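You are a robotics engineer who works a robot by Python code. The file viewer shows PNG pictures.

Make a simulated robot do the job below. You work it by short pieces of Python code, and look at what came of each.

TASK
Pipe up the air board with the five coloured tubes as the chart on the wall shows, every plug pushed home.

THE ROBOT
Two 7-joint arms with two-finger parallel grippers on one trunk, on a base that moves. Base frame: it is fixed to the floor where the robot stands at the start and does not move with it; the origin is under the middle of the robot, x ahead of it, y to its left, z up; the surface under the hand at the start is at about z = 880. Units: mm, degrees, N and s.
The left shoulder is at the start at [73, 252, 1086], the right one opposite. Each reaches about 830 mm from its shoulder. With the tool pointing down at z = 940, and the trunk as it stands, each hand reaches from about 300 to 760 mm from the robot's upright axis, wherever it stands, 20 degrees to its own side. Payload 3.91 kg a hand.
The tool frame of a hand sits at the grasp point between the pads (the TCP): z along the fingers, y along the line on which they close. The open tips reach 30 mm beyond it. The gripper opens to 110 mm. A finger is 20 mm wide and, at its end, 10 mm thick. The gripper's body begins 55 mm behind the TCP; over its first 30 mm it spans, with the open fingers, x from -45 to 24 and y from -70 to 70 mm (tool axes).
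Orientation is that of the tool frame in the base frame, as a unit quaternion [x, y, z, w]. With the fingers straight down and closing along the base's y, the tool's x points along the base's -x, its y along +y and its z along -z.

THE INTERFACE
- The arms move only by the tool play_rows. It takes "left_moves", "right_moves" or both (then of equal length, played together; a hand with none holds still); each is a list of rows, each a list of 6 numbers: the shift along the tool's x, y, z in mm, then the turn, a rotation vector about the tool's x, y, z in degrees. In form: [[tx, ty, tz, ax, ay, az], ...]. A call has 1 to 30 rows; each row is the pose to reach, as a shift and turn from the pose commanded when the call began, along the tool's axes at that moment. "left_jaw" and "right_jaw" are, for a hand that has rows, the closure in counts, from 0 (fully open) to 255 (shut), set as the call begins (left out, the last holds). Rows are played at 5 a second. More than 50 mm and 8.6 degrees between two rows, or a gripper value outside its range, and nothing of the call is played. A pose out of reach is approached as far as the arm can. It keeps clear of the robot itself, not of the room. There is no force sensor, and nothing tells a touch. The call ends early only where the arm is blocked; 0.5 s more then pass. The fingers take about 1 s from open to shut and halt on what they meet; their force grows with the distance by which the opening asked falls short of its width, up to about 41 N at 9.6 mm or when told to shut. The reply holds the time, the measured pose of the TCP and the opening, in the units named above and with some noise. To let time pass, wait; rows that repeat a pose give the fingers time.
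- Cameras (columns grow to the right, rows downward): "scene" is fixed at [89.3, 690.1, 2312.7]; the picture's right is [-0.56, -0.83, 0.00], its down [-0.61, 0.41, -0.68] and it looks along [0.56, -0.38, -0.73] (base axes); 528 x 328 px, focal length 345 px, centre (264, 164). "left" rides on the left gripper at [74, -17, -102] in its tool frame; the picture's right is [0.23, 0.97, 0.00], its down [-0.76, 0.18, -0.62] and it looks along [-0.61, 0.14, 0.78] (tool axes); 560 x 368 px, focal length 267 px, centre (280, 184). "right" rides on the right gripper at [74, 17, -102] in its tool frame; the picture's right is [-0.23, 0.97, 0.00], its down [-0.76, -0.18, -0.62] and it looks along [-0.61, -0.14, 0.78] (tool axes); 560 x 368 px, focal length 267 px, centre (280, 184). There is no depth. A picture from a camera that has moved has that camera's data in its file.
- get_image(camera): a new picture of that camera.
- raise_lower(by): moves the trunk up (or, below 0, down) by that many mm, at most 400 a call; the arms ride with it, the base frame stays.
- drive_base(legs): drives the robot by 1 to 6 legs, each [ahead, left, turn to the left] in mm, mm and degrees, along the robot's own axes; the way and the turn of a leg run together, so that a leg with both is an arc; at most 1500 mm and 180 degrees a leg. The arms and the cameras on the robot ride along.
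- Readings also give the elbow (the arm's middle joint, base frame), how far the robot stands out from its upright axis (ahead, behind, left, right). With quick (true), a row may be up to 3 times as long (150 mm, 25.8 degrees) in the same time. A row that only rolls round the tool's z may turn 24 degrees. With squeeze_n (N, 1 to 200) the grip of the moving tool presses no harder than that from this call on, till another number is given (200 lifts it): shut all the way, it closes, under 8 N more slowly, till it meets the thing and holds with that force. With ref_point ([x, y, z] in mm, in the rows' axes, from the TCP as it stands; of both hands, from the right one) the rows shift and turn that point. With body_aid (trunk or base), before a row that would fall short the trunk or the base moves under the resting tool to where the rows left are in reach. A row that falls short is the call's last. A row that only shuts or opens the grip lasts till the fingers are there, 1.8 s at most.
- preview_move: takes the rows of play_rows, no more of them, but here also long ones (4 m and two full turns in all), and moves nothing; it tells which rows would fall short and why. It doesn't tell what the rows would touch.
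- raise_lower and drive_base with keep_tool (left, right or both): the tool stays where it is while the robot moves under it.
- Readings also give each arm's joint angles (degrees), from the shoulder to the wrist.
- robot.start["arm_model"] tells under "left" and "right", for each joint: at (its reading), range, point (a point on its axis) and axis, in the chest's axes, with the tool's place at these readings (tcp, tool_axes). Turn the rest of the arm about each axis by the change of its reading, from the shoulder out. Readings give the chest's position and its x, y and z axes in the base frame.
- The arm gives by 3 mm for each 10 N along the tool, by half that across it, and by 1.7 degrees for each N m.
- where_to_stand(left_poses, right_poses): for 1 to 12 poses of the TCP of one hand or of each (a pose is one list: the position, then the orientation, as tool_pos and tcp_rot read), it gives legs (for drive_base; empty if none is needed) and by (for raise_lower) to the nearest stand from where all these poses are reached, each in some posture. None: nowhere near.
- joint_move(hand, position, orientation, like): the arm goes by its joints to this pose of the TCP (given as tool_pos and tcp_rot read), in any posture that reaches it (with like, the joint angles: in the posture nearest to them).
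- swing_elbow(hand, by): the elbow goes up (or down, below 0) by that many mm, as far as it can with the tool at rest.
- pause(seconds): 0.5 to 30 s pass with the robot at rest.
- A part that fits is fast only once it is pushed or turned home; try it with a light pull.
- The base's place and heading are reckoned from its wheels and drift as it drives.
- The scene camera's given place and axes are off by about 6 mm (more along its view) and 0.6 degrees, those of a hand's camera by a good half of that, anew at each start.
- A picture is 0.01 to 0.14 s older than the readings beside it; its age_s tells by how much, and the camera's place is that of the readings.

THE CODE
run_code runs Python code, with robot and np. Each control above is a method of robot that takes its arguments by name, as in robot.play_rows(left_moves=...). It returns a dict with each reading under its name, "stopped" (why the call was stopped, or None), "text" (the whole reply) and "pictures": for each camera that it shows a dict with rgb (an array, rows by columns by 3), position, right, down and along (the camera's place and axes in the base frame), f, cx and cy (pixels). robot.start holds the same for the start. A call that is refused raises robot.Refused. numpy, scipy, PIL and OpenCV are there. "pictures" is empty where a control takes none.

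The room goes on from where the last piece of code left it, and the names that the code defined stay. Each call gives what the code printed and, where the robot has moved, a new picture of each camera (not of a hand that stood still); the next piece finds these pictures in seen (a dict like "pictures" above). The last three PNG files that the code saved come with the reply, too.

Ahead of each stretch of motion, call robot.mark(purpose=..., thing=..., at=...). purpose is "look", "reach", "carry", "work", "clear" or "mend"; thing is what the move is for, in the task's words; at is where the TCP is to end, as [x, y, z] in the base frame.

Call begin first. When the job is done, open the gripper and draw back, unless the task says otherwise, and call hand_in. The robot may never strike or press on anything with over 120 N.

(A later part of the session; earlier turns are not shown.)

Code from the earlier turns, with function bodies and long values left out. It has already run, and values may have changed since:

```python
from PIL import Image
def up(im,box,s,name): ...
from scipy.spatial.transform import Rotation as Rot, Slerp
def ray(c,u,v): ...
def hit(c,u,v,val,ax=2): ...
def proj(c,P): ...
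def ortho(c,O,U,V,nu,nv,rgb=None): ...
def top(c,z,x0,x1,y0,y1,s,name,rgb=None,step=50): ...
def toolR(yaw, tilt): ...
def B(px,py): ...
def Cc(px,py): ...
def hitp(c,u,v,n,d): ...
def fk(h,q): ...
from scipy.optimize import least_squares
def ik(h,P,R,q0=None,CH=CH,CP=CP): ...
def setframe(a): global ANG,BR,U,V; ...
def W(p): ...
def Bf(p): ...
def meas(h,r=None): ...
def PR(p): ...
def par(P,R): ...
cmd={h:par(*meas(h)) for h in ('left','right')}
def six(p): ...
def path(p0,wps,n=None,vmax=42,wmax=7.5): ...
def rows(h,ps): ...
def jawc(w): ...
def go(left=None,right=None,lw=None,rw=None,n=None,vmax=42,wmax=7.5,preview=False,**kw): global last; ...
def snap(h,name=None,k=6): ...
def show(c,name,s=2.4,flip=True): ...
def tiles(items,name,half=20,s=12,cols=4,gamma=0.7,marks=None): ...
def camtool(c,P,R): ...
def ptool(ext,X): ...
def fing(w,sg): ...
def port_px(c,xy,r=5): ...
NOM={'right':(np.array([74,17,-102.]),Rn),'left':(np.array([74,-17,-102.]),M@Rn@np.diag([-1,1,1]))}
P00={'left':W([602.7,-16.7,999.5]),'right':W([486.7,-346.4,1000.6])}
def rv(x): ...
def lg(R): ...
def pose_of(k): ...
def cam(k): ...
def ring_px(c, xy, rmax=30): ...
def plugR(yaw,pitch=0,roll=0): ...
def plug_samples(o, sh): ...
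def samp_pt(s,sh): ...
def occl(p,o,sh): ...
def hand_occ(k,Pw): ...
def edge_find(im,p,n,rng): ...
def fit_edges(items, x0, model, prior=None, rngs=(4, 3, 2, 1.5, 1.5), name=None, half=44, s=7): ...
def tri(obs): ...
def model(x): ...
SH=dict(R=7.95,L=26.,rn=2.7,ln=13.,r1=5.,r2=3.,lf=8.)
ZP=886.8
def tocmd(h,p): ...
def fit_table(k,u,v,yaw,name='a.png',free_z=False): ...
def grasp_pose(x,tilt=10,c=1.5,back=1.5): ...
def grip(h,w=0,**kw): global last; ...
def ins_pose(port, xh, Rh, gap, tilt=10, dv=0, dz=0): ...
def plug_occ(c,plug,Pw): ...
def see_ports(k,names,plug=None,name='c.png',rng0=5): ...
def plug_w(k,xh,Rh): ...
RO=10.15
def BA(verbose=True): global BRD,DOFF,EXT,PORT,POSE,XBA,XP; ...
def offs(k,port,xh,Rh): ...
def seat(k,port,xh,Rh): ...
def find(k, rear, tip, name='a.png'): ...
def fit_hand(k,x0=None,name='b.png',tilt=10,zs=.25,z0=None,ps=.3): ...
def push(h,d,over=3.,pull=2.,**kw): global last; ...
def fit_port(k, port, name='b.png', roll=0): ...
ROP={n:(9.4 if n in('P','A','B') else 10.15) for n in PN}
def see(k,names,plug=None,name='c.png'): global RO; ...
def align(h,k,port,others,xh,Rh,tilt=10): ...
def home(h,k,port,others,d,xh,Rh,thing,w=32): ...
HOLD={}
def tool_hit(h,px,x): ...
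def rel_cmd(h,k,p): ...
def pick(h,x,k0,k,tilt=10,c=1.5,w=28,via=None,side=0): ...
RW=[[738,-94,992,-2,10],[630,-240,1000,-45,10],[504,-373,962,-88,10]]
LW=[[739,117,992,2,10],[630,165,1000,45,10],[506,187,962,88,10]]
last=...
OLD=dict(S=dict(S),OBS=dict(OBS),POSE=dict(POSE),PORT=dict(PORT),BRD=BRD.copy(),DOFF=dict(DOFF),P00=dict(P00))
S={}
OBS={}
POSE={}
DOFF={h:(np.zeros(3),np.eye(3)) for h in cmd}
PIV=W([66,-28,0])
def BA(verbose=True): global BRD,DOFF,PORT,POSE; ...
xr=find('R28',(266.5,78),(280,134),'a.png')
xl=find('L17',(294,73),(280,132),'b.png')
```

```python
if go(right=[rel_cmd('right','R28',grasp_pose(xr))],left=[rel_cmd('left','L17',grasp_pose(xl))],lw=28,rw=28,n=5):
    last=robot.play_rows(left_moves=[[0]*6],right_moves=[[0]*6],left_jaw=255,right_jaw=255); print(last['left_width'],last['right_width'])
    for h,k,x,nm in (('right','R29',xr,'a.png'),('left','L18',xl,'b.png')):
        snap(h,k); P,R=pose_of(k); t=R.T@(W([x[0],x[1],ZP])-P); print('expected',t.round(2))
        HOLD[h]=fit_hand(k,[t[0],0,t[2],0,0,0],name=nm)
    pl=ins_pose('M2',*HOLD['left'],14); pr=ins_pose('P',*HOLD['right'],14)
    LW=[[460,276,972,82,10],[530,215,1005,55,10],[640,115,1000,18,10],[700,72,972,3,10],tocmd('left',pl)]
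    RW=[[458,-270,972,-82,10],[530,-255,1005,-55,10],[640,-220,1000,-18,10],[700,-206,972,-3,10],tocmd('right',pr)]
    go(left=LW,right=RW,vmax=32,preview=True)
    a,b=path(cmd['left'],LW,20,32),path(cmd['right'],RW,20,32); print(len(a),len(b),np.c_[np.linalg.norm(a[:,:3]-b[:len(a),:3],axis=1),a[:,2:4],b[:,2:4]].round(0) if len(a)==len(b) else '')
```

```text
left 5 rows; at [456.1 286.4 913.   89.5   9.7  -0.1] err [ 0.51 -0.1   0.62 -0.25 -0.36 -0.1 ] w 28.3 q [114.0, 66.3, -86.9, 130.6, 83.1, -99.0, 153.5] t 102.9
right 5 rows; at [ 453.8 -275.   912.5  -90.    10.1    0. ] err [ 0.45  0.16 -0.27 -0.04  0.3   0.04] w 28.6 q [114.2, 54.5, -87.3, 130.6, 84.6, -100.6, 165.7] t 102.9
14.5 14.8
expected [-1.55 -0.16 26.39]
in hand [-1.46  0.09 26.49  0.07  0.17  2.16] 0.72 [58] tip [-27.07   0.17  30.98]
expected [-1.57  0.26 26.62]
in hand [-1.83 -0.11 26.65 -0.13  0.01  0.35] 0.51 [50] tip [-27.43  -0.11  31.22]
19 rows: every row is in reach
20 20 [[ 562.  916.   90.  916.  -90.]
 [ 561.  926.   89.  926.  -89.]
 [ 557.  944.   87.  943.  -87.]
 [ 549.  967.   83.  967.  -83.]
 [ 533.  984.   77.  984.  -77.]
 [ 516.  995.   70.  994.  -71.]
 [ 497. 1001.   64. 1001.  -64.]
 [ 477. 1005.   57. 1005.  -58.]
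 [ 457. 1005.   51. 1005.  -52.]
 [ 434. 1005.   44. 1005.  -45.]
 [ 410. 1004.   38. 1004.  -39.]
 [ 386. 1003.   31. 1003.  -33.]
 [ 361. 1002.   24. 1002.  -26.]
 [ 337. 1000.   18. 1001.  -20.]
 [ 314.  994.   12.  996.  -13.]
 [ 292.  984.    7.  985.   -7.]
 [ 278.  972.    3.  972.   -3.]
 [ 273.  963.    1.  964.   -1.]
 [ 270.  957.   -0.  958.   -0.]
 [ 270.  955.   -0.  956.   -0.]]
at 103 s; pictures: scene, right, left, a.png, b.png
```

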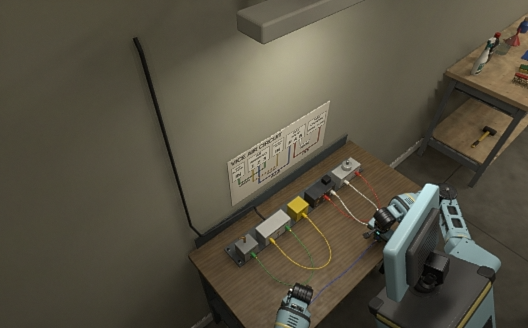

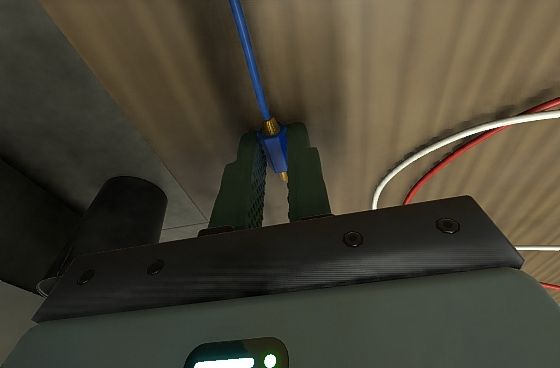

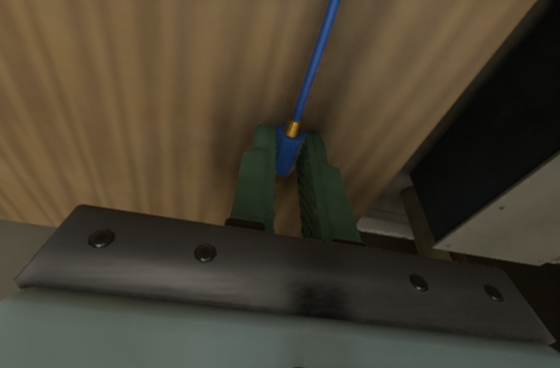

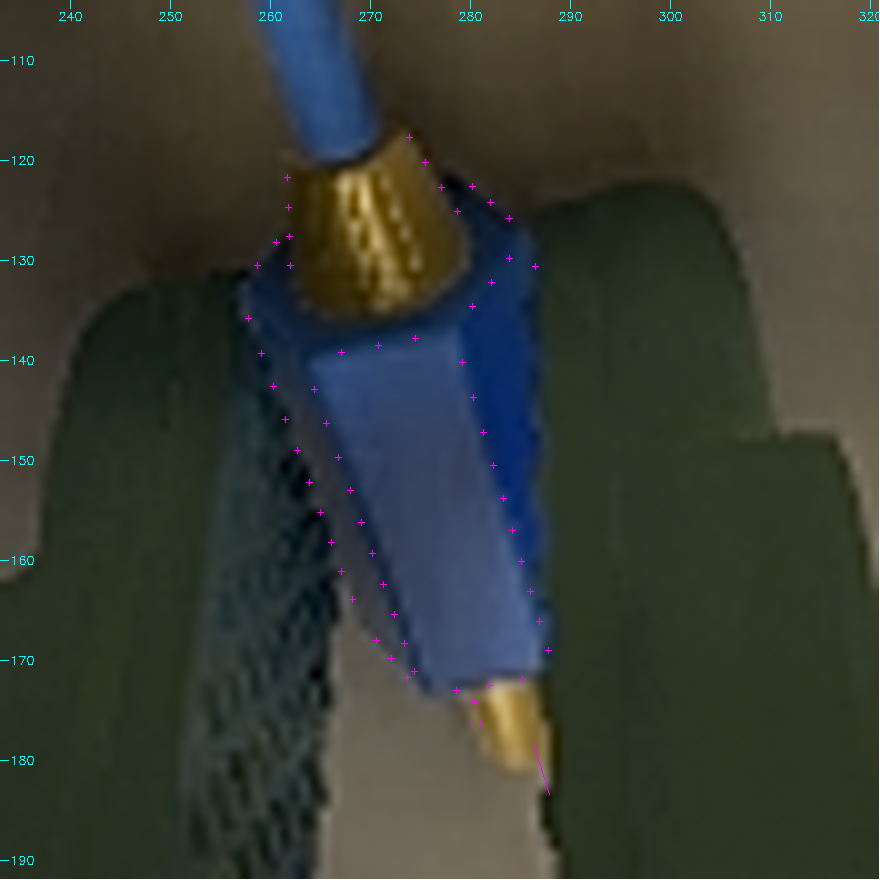

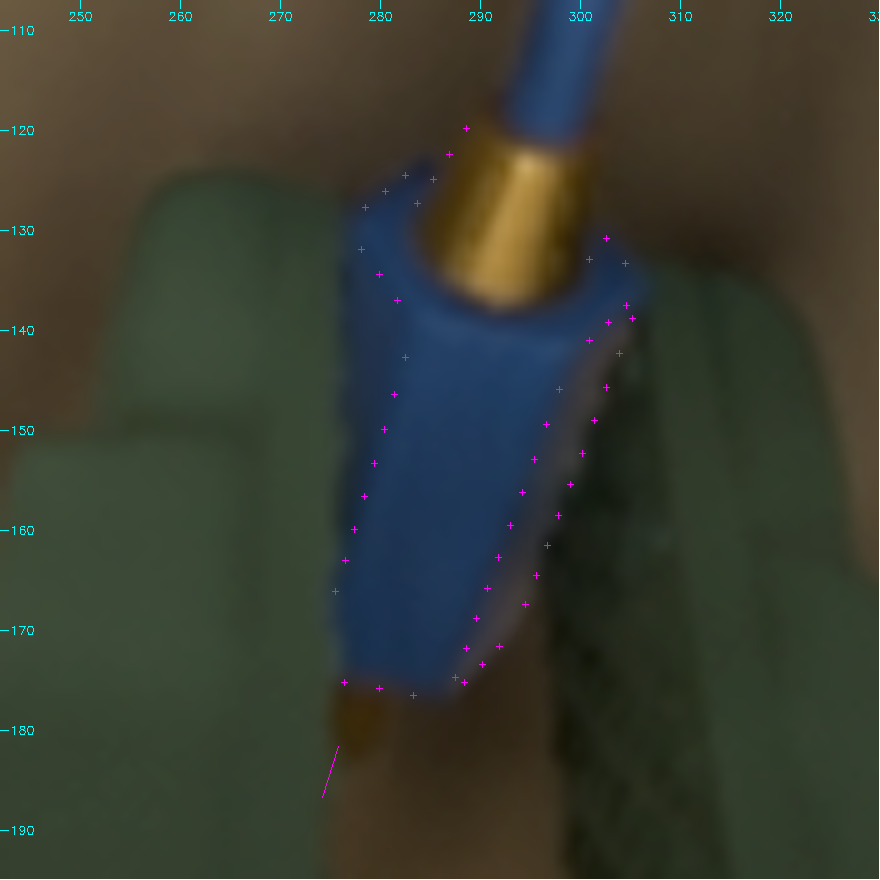

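```python
robot.mark(purpose='carry',thing='blue tube to air manifold 2 and vice valve P',at=list(W(pl[:3])))
go(left=LW,right=RW,vmax=32,n=20)
snap('right','R30'); snap('left','L19')
def inst(n): return PORT[n]-plugR(BRD[2])[:,0]*13.2,plugR(BRD[2])
def see_inst(k,n):
    # an installed plug marks its port
    R=plugR(BRD[2]); m=lambda x:([(PORT[n]+R@[-13.3,x[0],x[1]],plugR(BRD[2]+x[3],x[2],x[4]))],SH)
    x,c2,nn=fit_edges([k],np.zeros(5),m,prior=lambda x:np.array([x[2]/.5,x[3]/.5,x[4]/10]),rngs=(5,4,3,2,1.5,1.5))
    print(k,n,'dv,dz',x.round(2),c2,nn); return proj(cam(k),PORT[n]+R@[0,x[0]-.2,x[1]])
xr2,Rr2=fit_hand('R30',HOLD['right'][0],name='a.png'); xl2,Rl2=fit_hand('L19',HOLD['left'][0],name='b.png')
see('R30',['P'],plug_w('R30',xr2,Rr2),name=None); see('L19',['M2'],plug_w('L19',xl2,Rl2),name=None); BA()
for k,n in (('R30','SW'),('R30','B'),('L19','M3'),('L19','BL')): see_inst(k,n)
print(offs('R30','P',xr2,Rr2),offs('L19','M2',xl2,Rl2))
tiles([(S['R17'],(280,170)),(S['R30'],(280,170)),(S['L14'] if 'L14' in S else OLD['S']['L14'],(280,170)),(S['L19'],(280,170))] if 'R17' in S else [(OLD['S']['R17'],(280,170)),(S['R30'],(280,170)),(OLD['S']['L14'],(280,170)),(S['L19'],(280,170))],'c.png',half=45,s=6,cols=2,gamma=.6)
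```

```text
left 20 rows; at [725.9  67.5 955.7  -0.1   9.9  -0.2] err [ 0.56  0.55  0.66  0.13 -0.11 -0.24] w 14.5 q [119.8, 13.7, -86.3, 61.2, 81.8, -87.2, 47.5] t 107.9
right 20 rows; at [ 723.5 -203.5  955.7   -0.2   10.2   -0.3] err [-1.23 -0.13  0.05  0.    0.24 -0.45] w 14.8 q [120.6, 24.8, -88.0, 68.3, 83.3, -85.9, 43.8] t 107.9
in hand [-1.57 -0.07 26.46  0.06 -0.39 -1.02] 0.64 [55] tip [-27.18  -0.24  30.94]
in hand [-1.7  -0.08 26.68 -0.14 -0.    1.46] 0.56 [48] tip [-27.29  -0.08  31.26]
P [290.45 191.18] dv,dz,dr [-0.2 -0.9  0. ] 17 rms 0.06
M2 [270.98 195.01] dv,dz,dr [-0.13 -0.03  0.  ] 17 rms 0.04
chi2 18.9 52 shift [-0.71  0.74  0.01 -0.06] D [ 0.06  0.02  0.12 -0.14 -0.01  0.1  -0.15  0.1  -0.22 -0.25 -0.13  0.  ]
R30 SW dv,dz [ 1.05 -0.31  0.33  0.02  4.91] 0.4 [60]
R30 B dv,dz [-0.62 -0.25  0.78 -0.29 -3.15] 0.43 [64]
L19 M3 dv,dz [-0.03 -0.17  0.67 -0.19  0.09] 0.44 [64]
L19 BL dv,dz [-0.21  0.1   0.63  0.14  4.27] 0.39 [65]
[13.53833737  0.49281212 -0.374049  ] [13.41410351 -0.47604052  0.37593087]
at 108 s; pictures: scene, right, left, a.png, b.png, c.png
```

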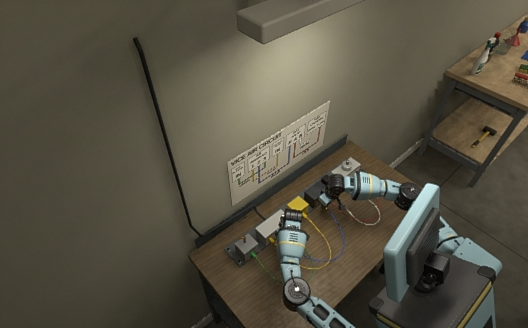

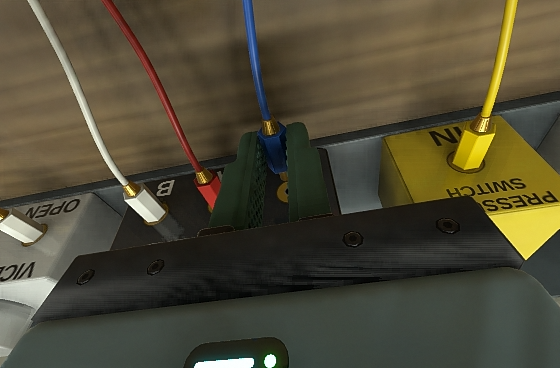

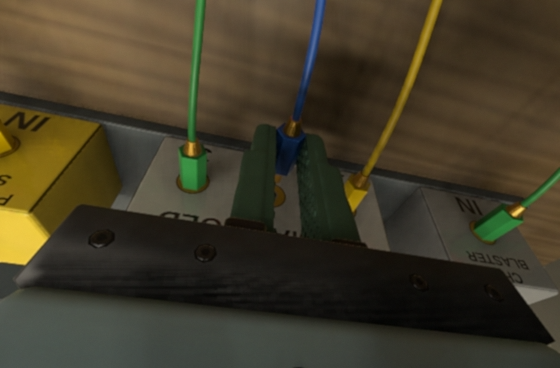

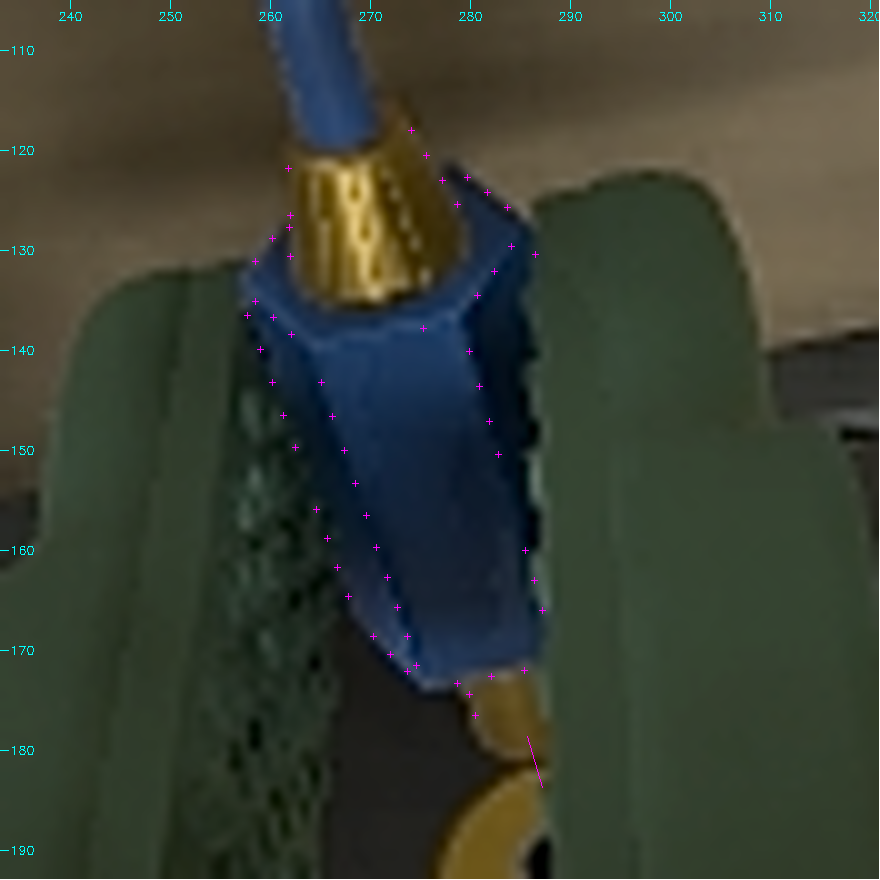

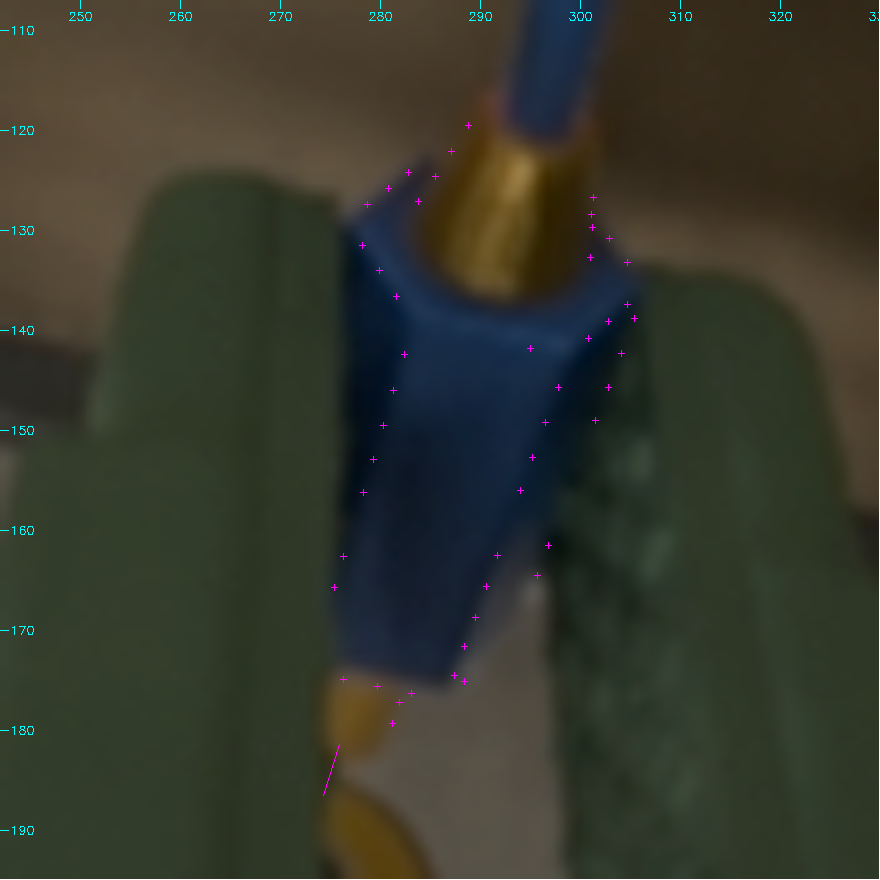

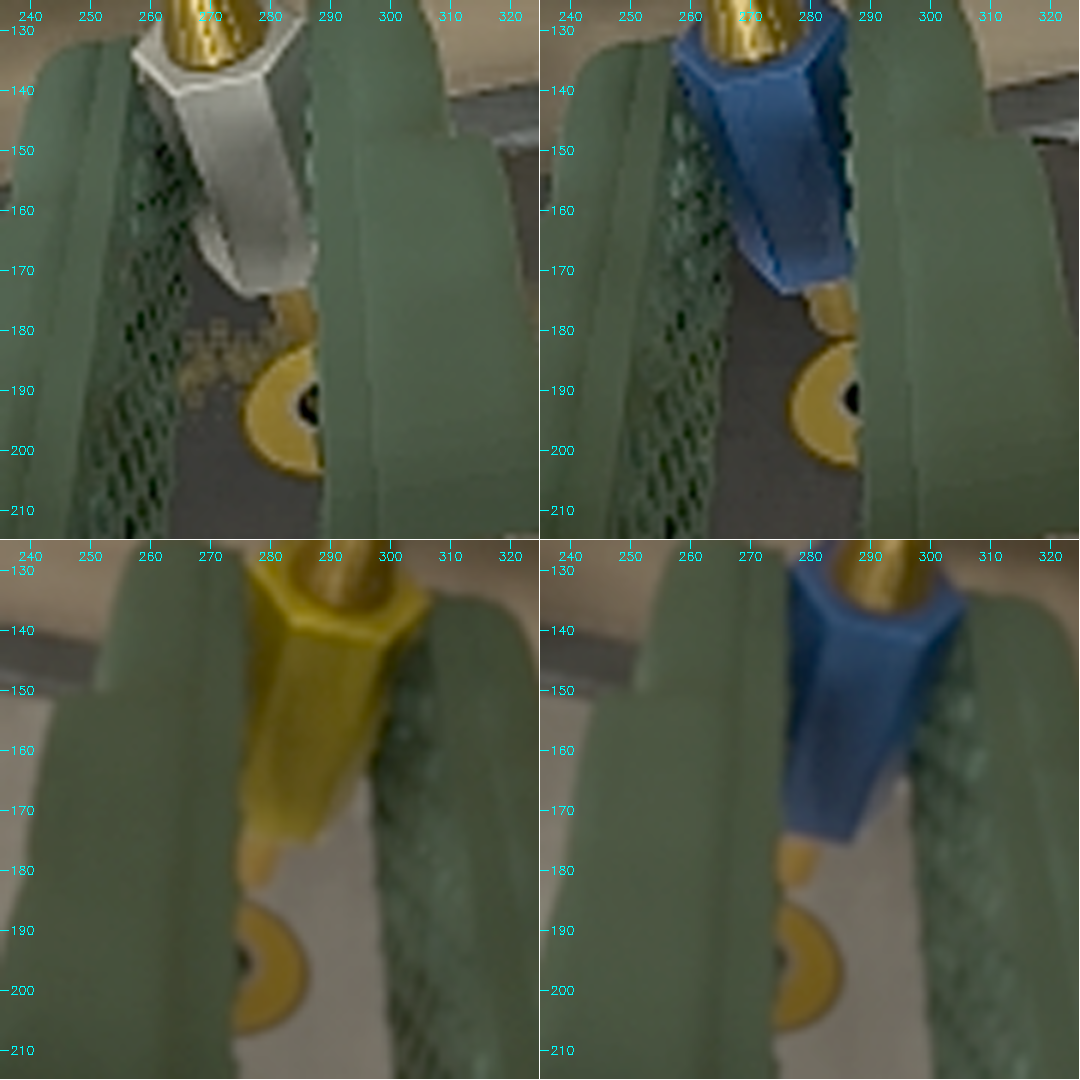

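```python
for k,n in (('R30','SW'),('R30','B'),('L19','M3'),('L19','BL')): OBS[k][n]=see_inst(k,n)
BA(); dr=offs('R30','P',xr2,Rr2); dl=offs('L19','M2',xl2,Rl2); print(dr,dl)
def see(k,names,plug=None,name=None):
    OBS.setdefault(k,{})
    for n in names: OBS[k][n]=see_inst(k,n)
assert abs(dr[1:]).max()<1.5 and abs(dl[1:]).max()<1.5
home('right','R31','P',['SW','B'],dr+[.3,.1,-.1],xr2,Rr2,'blue plug')
Image.open('a.png').save('b.png')
home('left','L20','M2',['M3','BL'],dl+[.2,-.2,-.2],xl2,Rl2,'blue plug')
```

```text
R30 SW dv,dz [ 1.05 -0.31  0.33  0.02  4.91] 0.4 [60]
R30 B dv,dz [-0.62 -0.25  0.78 -0.29 -3.15] 0.43 [64]
L19 M3 dv,dz [-0.03 -0.17  0.67 -0.19  0.09] 0.44 [64]
L19 BL dv,dz [-0.21  0.1   0.63  0.14  4.27] 0.39 [65]
chi2 25.8 60 shift [-1.37  1.8   0.12 -0.15] D [-0.02  0.01  0.14 -0.13 -0.01  0.11 -0.07  0.11 -0.35 -0.24 -0.1  -0.02]
[12.54077355  0.65536304  0.25523813] [13.21374112 -0.55119857  0.46767796]
right at [ 751.4 -204.2  955.2   -0.2   10.2   -0.2] err [ 2.86 -1.45 -0.61  0.01  0.25 -0.34] w 14.8 None t 110.4
in hand [-1.44 -0.14 26.44  0.05 -0.33 -0.91] 0.47 [53] tip [-27.05  -0.28  30.93]
R31p SW dv,dz [-2.18  1.11 -0.09  0.28  2.6 ] 0.85 [68]
R31p B dv,dz [ 0.54  1.33  0.28 -0.24 -0.33] 0.53 [72]
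seat gap under pull [ 0.02  0.04 -0.03]
right w 32.6 err [-0.02  0.53 -0.51  0.01  0.25 -0.34] None t 110.9
R31o SW dv,dz [ 1.54 -0.01  0.38  0.26  6.41] 0.64 [70]
R31o B dv,dz [ -0.66   0.11   0.33  -0.3  -12.32] 0.87 [64]
spring-back px [array([0.45, 2.42]), array([-0.15,  2.4 ])]
P gap,dv,dz,pitch,yaw,roll [ 0.46  0.84 -0.01  0.85  0.03 -0.54] 0.54 [68]
left at [750.8  65.5 955.8   0.1   9.8   0.1] err [ 1.1  -0.5   0.49  0.27 -0.21 -0.02] w 14.5 None t 113.4
in hand [-1.83 -0.07 26.65  0.06  0.2   1.49] 0.51 [50] tip [-27.44   0.02  31.14]
L20p M3 dv,dz [-0.14  2.3   0.13 -0.12  1.94] 0.85 [47]
L20p BL dv,dz [ 0.25 -1.61  0.32 -0.13  3.91] 0.43 [59]
seat gap under pull [1.63 0.44 0.4 ]
NOT released
at 113 s; pictures: scene, right, left, b.png, a.png
```

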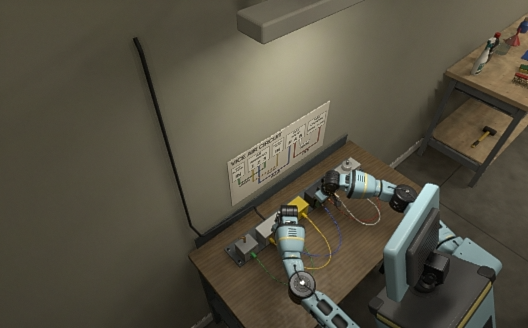

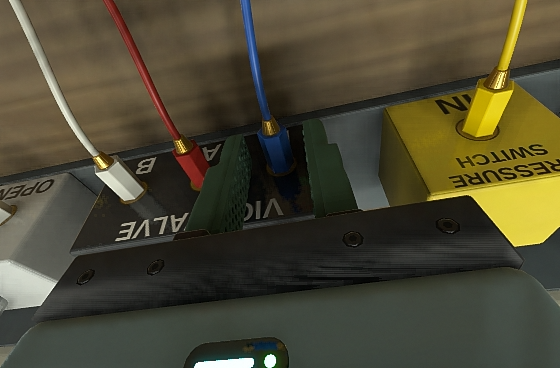

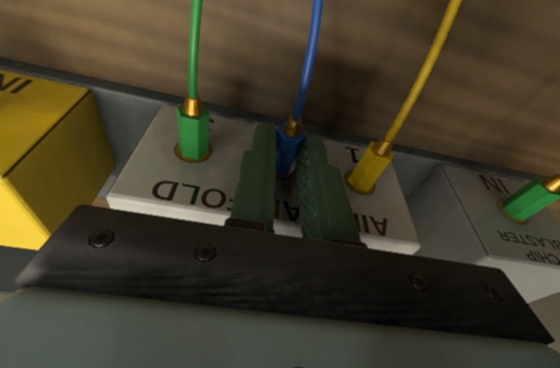

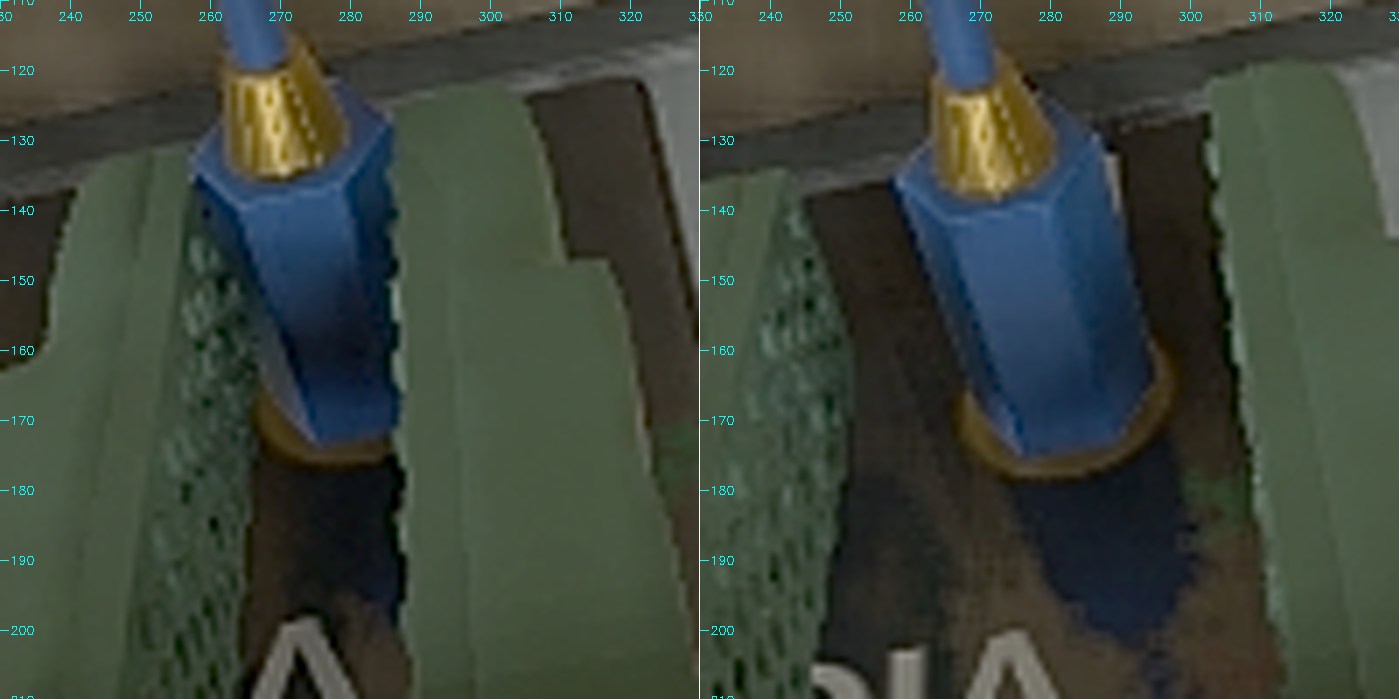

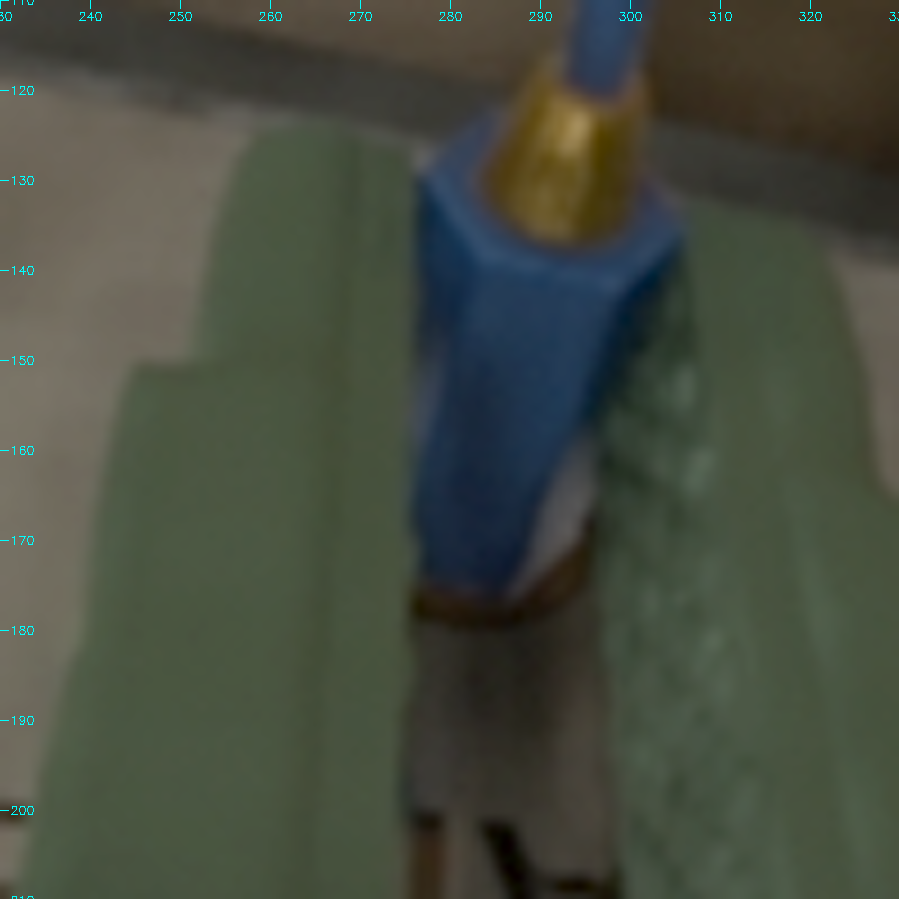

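```python
OBS['L20p']={}; BA(False)
def ring_inst(k,n,pl=None):
    global RO
    RO=ROP[n]; see_ports(k,[n],pl or inst(n),name=None,rng0=3)
for n in ('M3','M1'): ring_inst('L20p',n)
BA(); x2,R2=fit_hand('L20p',xl2,name=None); print('seat',seat('L20p','M2',x2,R2))
tiles([(OLD['S']['L15p'],(285,168)),(S['L20p'],(285,168)),(OLD['S']['L6p'],(285,168))],'a.png',half=20,s=11,cols=3,gamma=.5)
for c in (OLD['S']['L15p'],S['L20p'],OLD['S']['L6p']): print(c['rgb'][171:184,281:285].astype(float).mean(1).round(0).T.astype(int))
```

```text
M3 [193.55 150.16] dv,dz,dr [-1.44 -1.2   0.  ] 15 rms 0.12
M1 hidden
chi2 63.8 94 shift [-1.27  1.09  0.21 -0.11] D [-0.04 -0.05  0.16 -0.13 -0.02  0.1   0.18  0.14 -0.6  -0.28 -0.1  -0.04]
in hand [-1.83 -0.07 26.65  0.06  0.2   1.49] 0.51 [50] tip [-27.44   0.02  31.14]
seat [ 0.0873849  -0.05356251 -0.41114981]
[[40 38 36 33 28 19 13 11 10 13 14 15 15]
 [30 28 27 24 20 12  6  6  5 10 12 12 12]
 [ 0  0  1  2  2  0  0  0  0  5  7  7  7]]
[[ 4  4  4  6  9  9  8  7  6 10 11 11 11]
 [ 9  9  8  8  9  6  6  4  4  8 10 10 10]
 [20 18 16 15 12  7  3  1  2  6  7  7  7]]
[[ 4  4  5  8 10 12 14 12  7  7  8  8  9]
 [18 18 19 18 16 12 10  8  4  7  8  9  9]
 [ 4  4  4  4  4  2  2  2  0  4  6  6  6]]
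at 113 s; pictures: a.png
```

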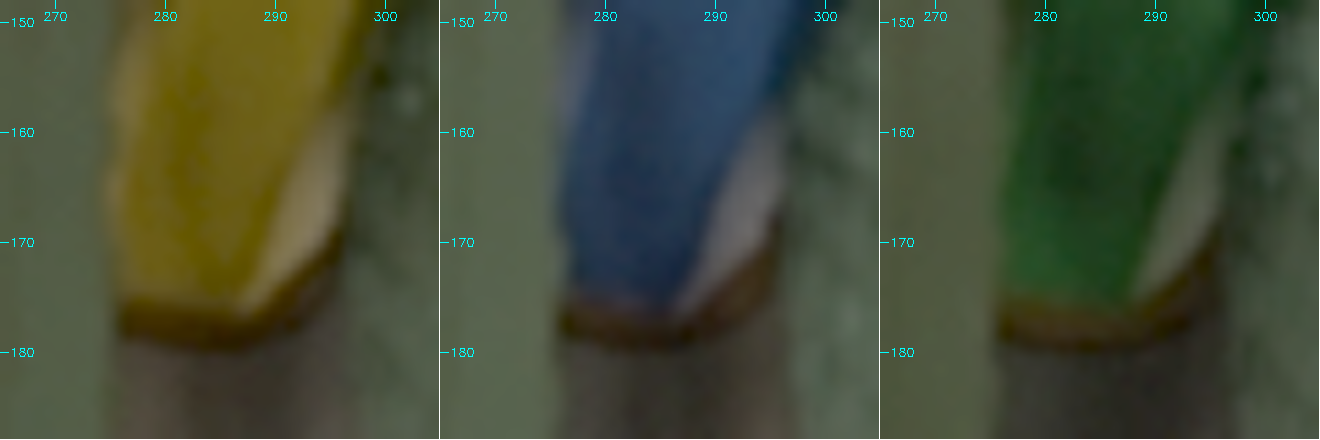

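```python
robot.mark(purpose='clear',thing='blue plugs, hands away from the air board',at=list(W([640,90,1030])))
grip('left',32); snap('left','L20o'); ring_inst('L20o','M3'); print('spring-back',OBS['L20o'].get('M3'),OBS['L20p']['M3'])
go(left=[[738,66,992,0,11],[640,90,1030,-5,30]],right=[[738,-203,992,0,11],[640,-330,1030,5,30]])
snap('left','L21'); snap('right','R32'); snap('scene','S10')
show(S['L21'],'a.png'); show(S['R32'],'b.png'); up(S['S10']['rgb'],(180,130,440,328),5,'c.png')
```

```text
left w 32.3 err [ 0.17 -0.69  1.19 -0.31 -0.11  0.03] None t 114.1
M3 [196.99 153.39] dv,dz,dr [1.18 0.43 0.  ] 20 rms 0.05
spring-back [196.98705546 153.38577557] [193.5546828  150.15808571]
left 7 rows; at [ 640.1   90.7 1032.1   -4.9   30.3   -0.3] err [ 0.11  0.69  2.1   0.1   0.26 -0.27] w 32.3 q [124.7, 32.9, -83.6, 105.0, 69.6, -86.1, 67.3] t 115.9
right 7 rows; at [ 639.5 -329.7 1031.     4.9   29.9   -0.3] err [-0.47  0.35  1.   -0.15 -0.08 -0.25] w 32.6 q [123.3, 58.8, -81.8, 108.1, 74.9, -79.5, 45.0] t 115.9
at 116 s; pictures: scene, right, left, a.png, b.png, c.png
```

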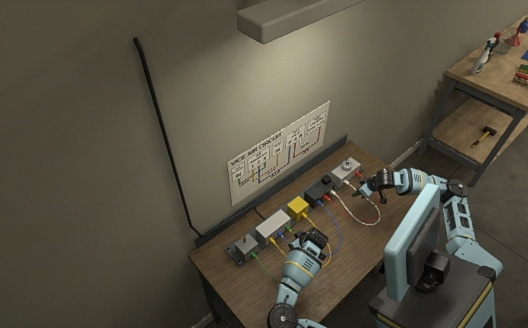

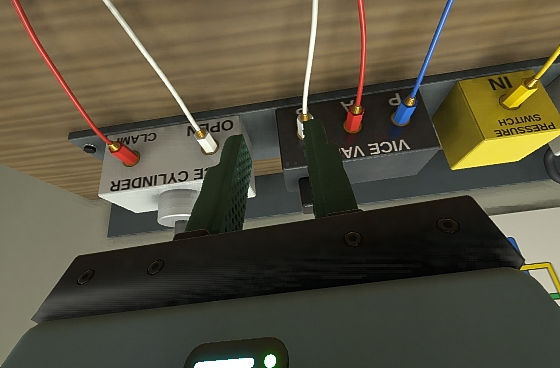

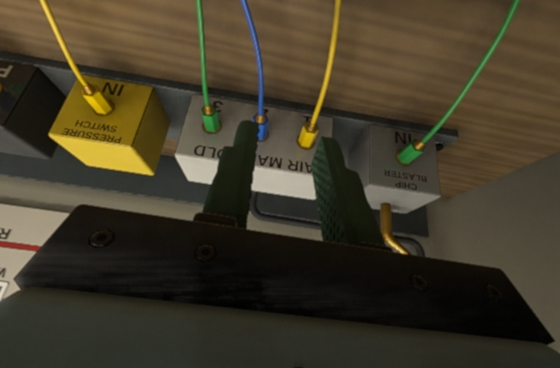

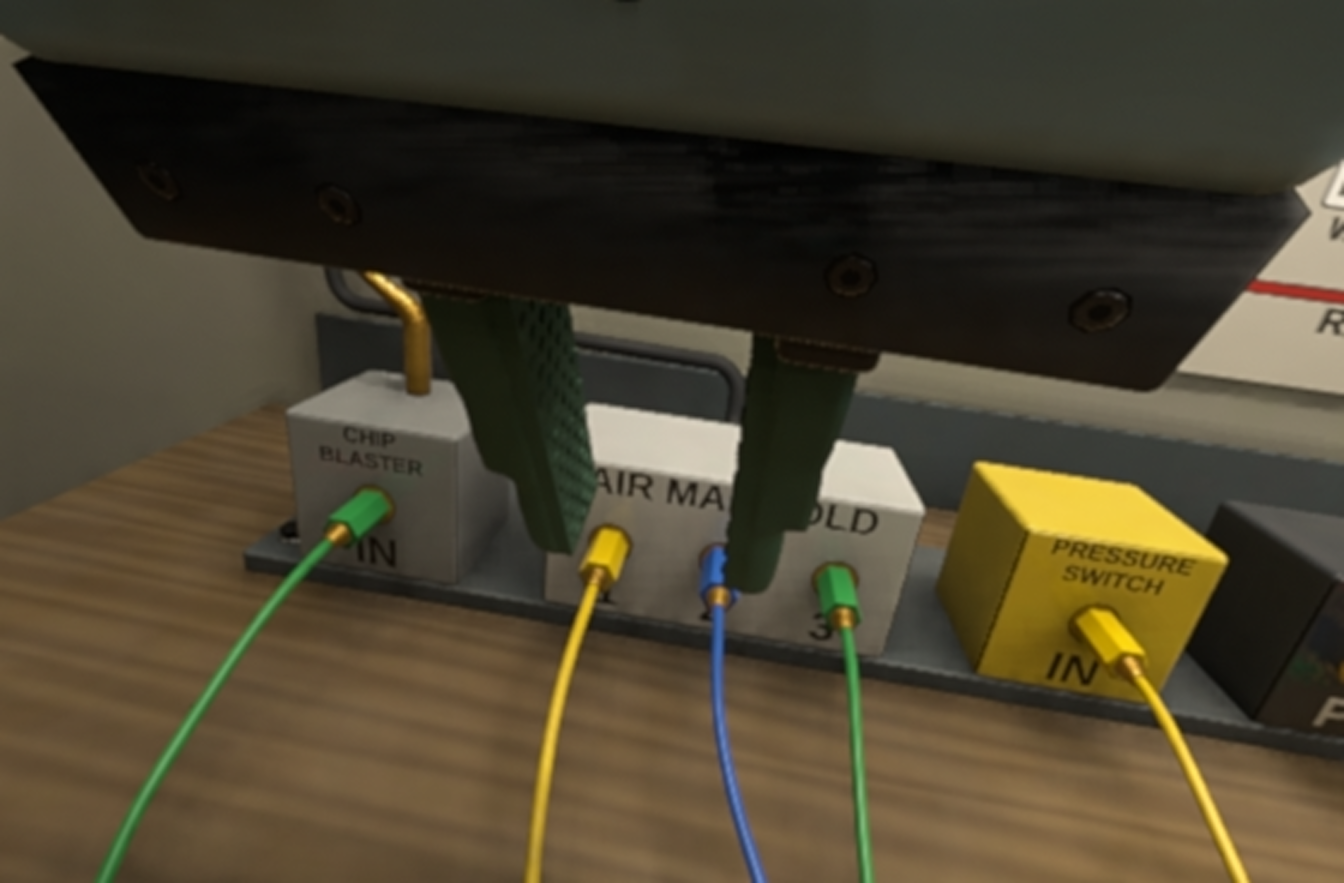

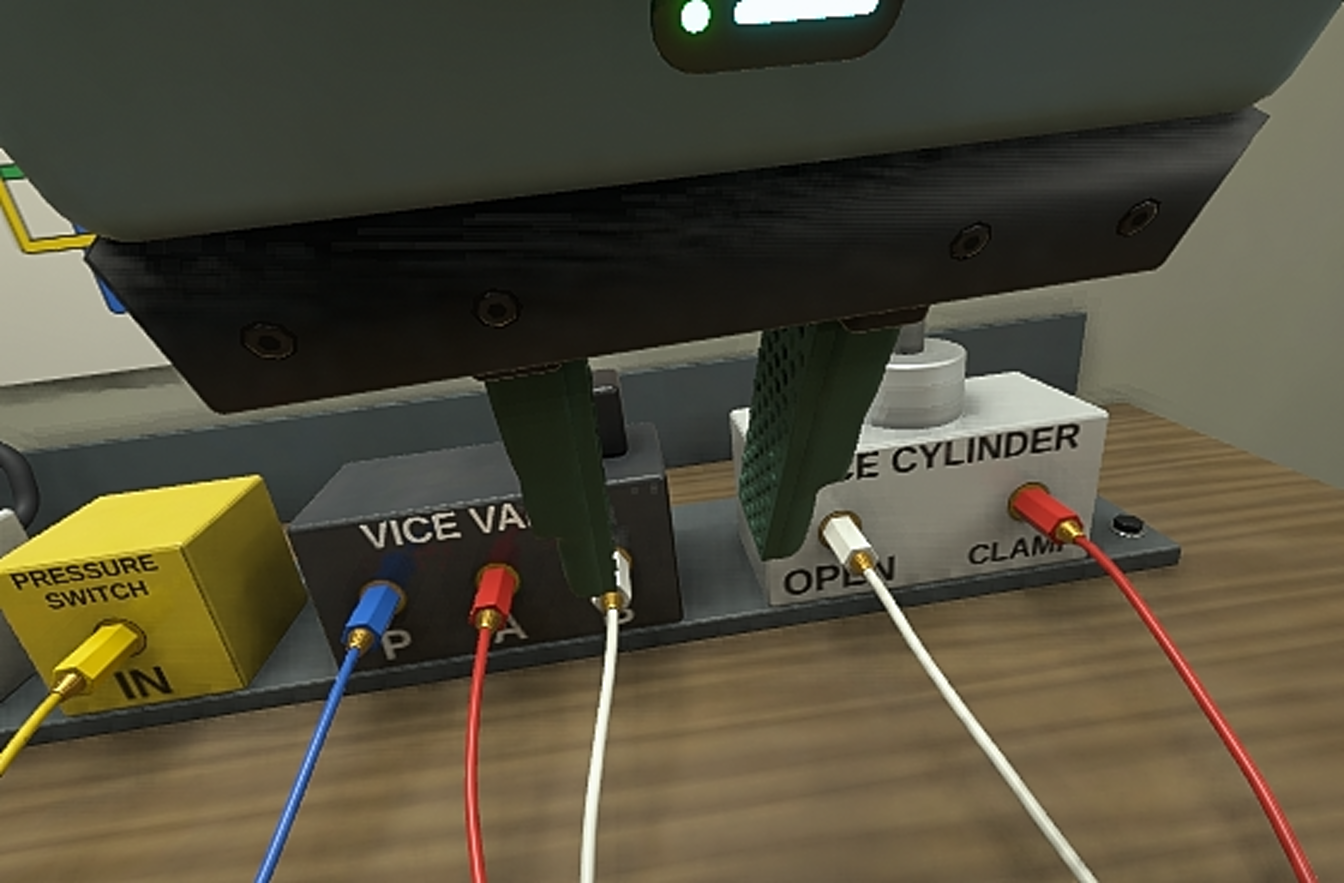

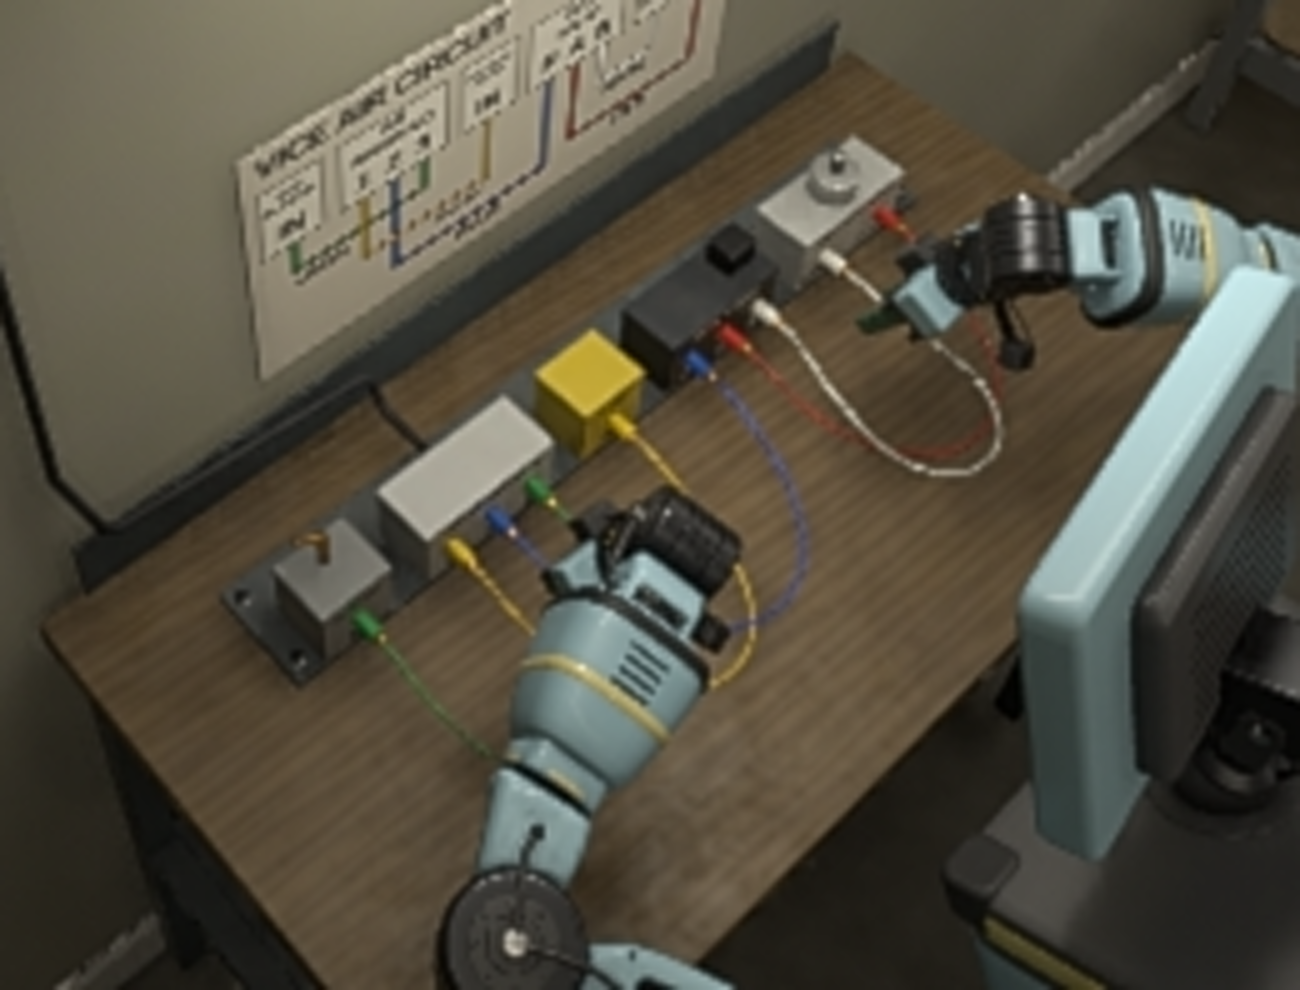

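```python
it=[(S['L21'],proj(cam('L21'),PORT[n])+[0,-4]) for n in ('BL','M1','M2','M3','SW')]+[(S['R32'],proj(cam('R32'),PORT[n])+[0,-4]) for n in ('P','A','B','OPEN','CLAMP')]
tiles(it,'a.png',half=22,s=6,cols=5,gamma=.7)
tiles([(S['L20o'],(285,160)),(S['R31o'],(275,160))],'b.png',half=40,s=7,cols=2,gamma=.6)
```

```text
at 116 s; pictures: a.png, b.png
```

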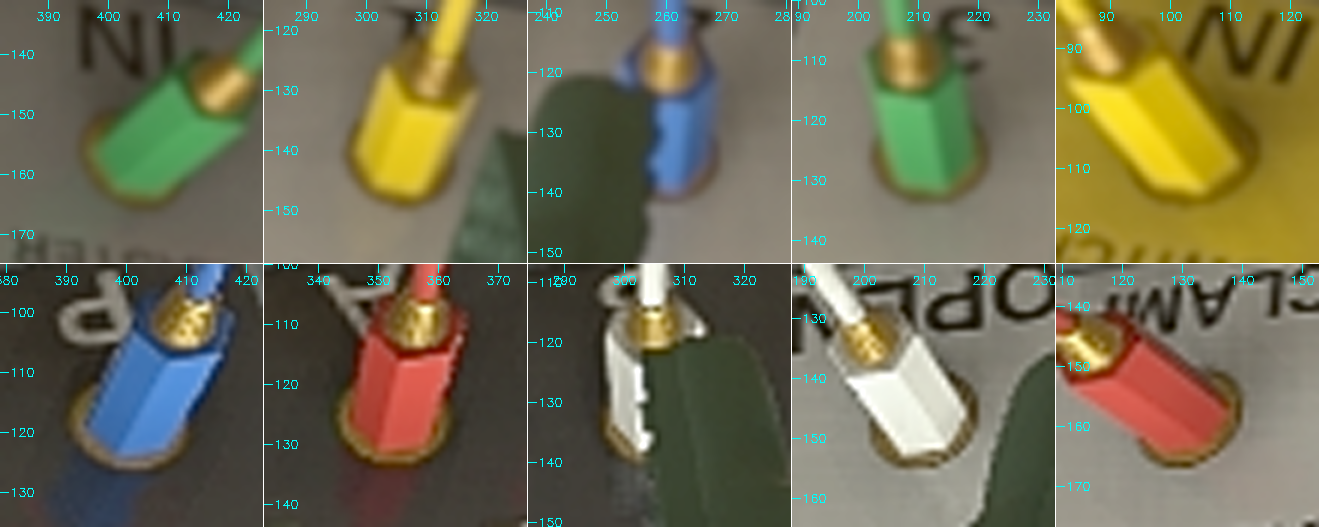

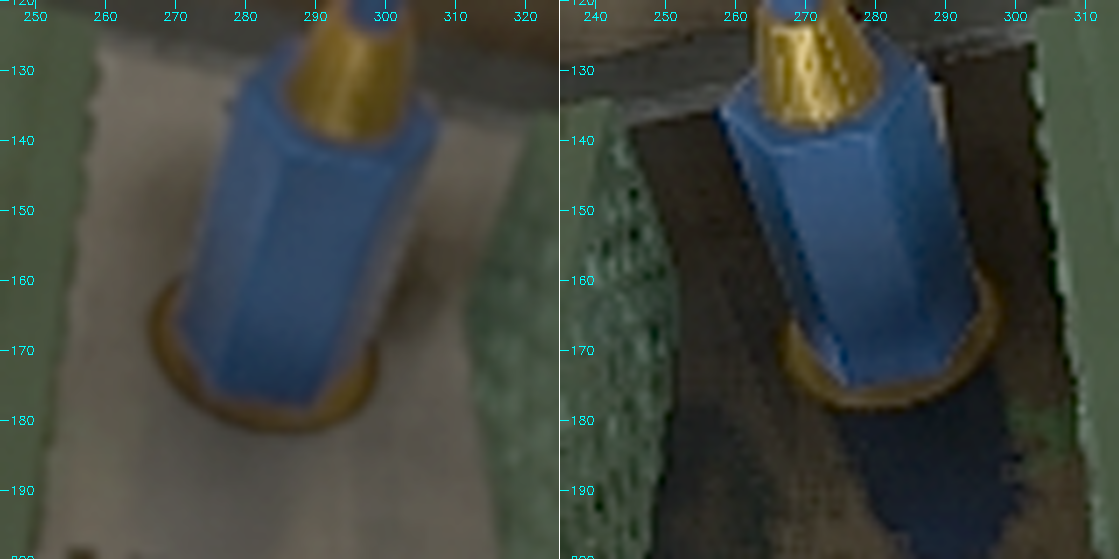

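Request:
hand_in()

```text
Handed in.
```

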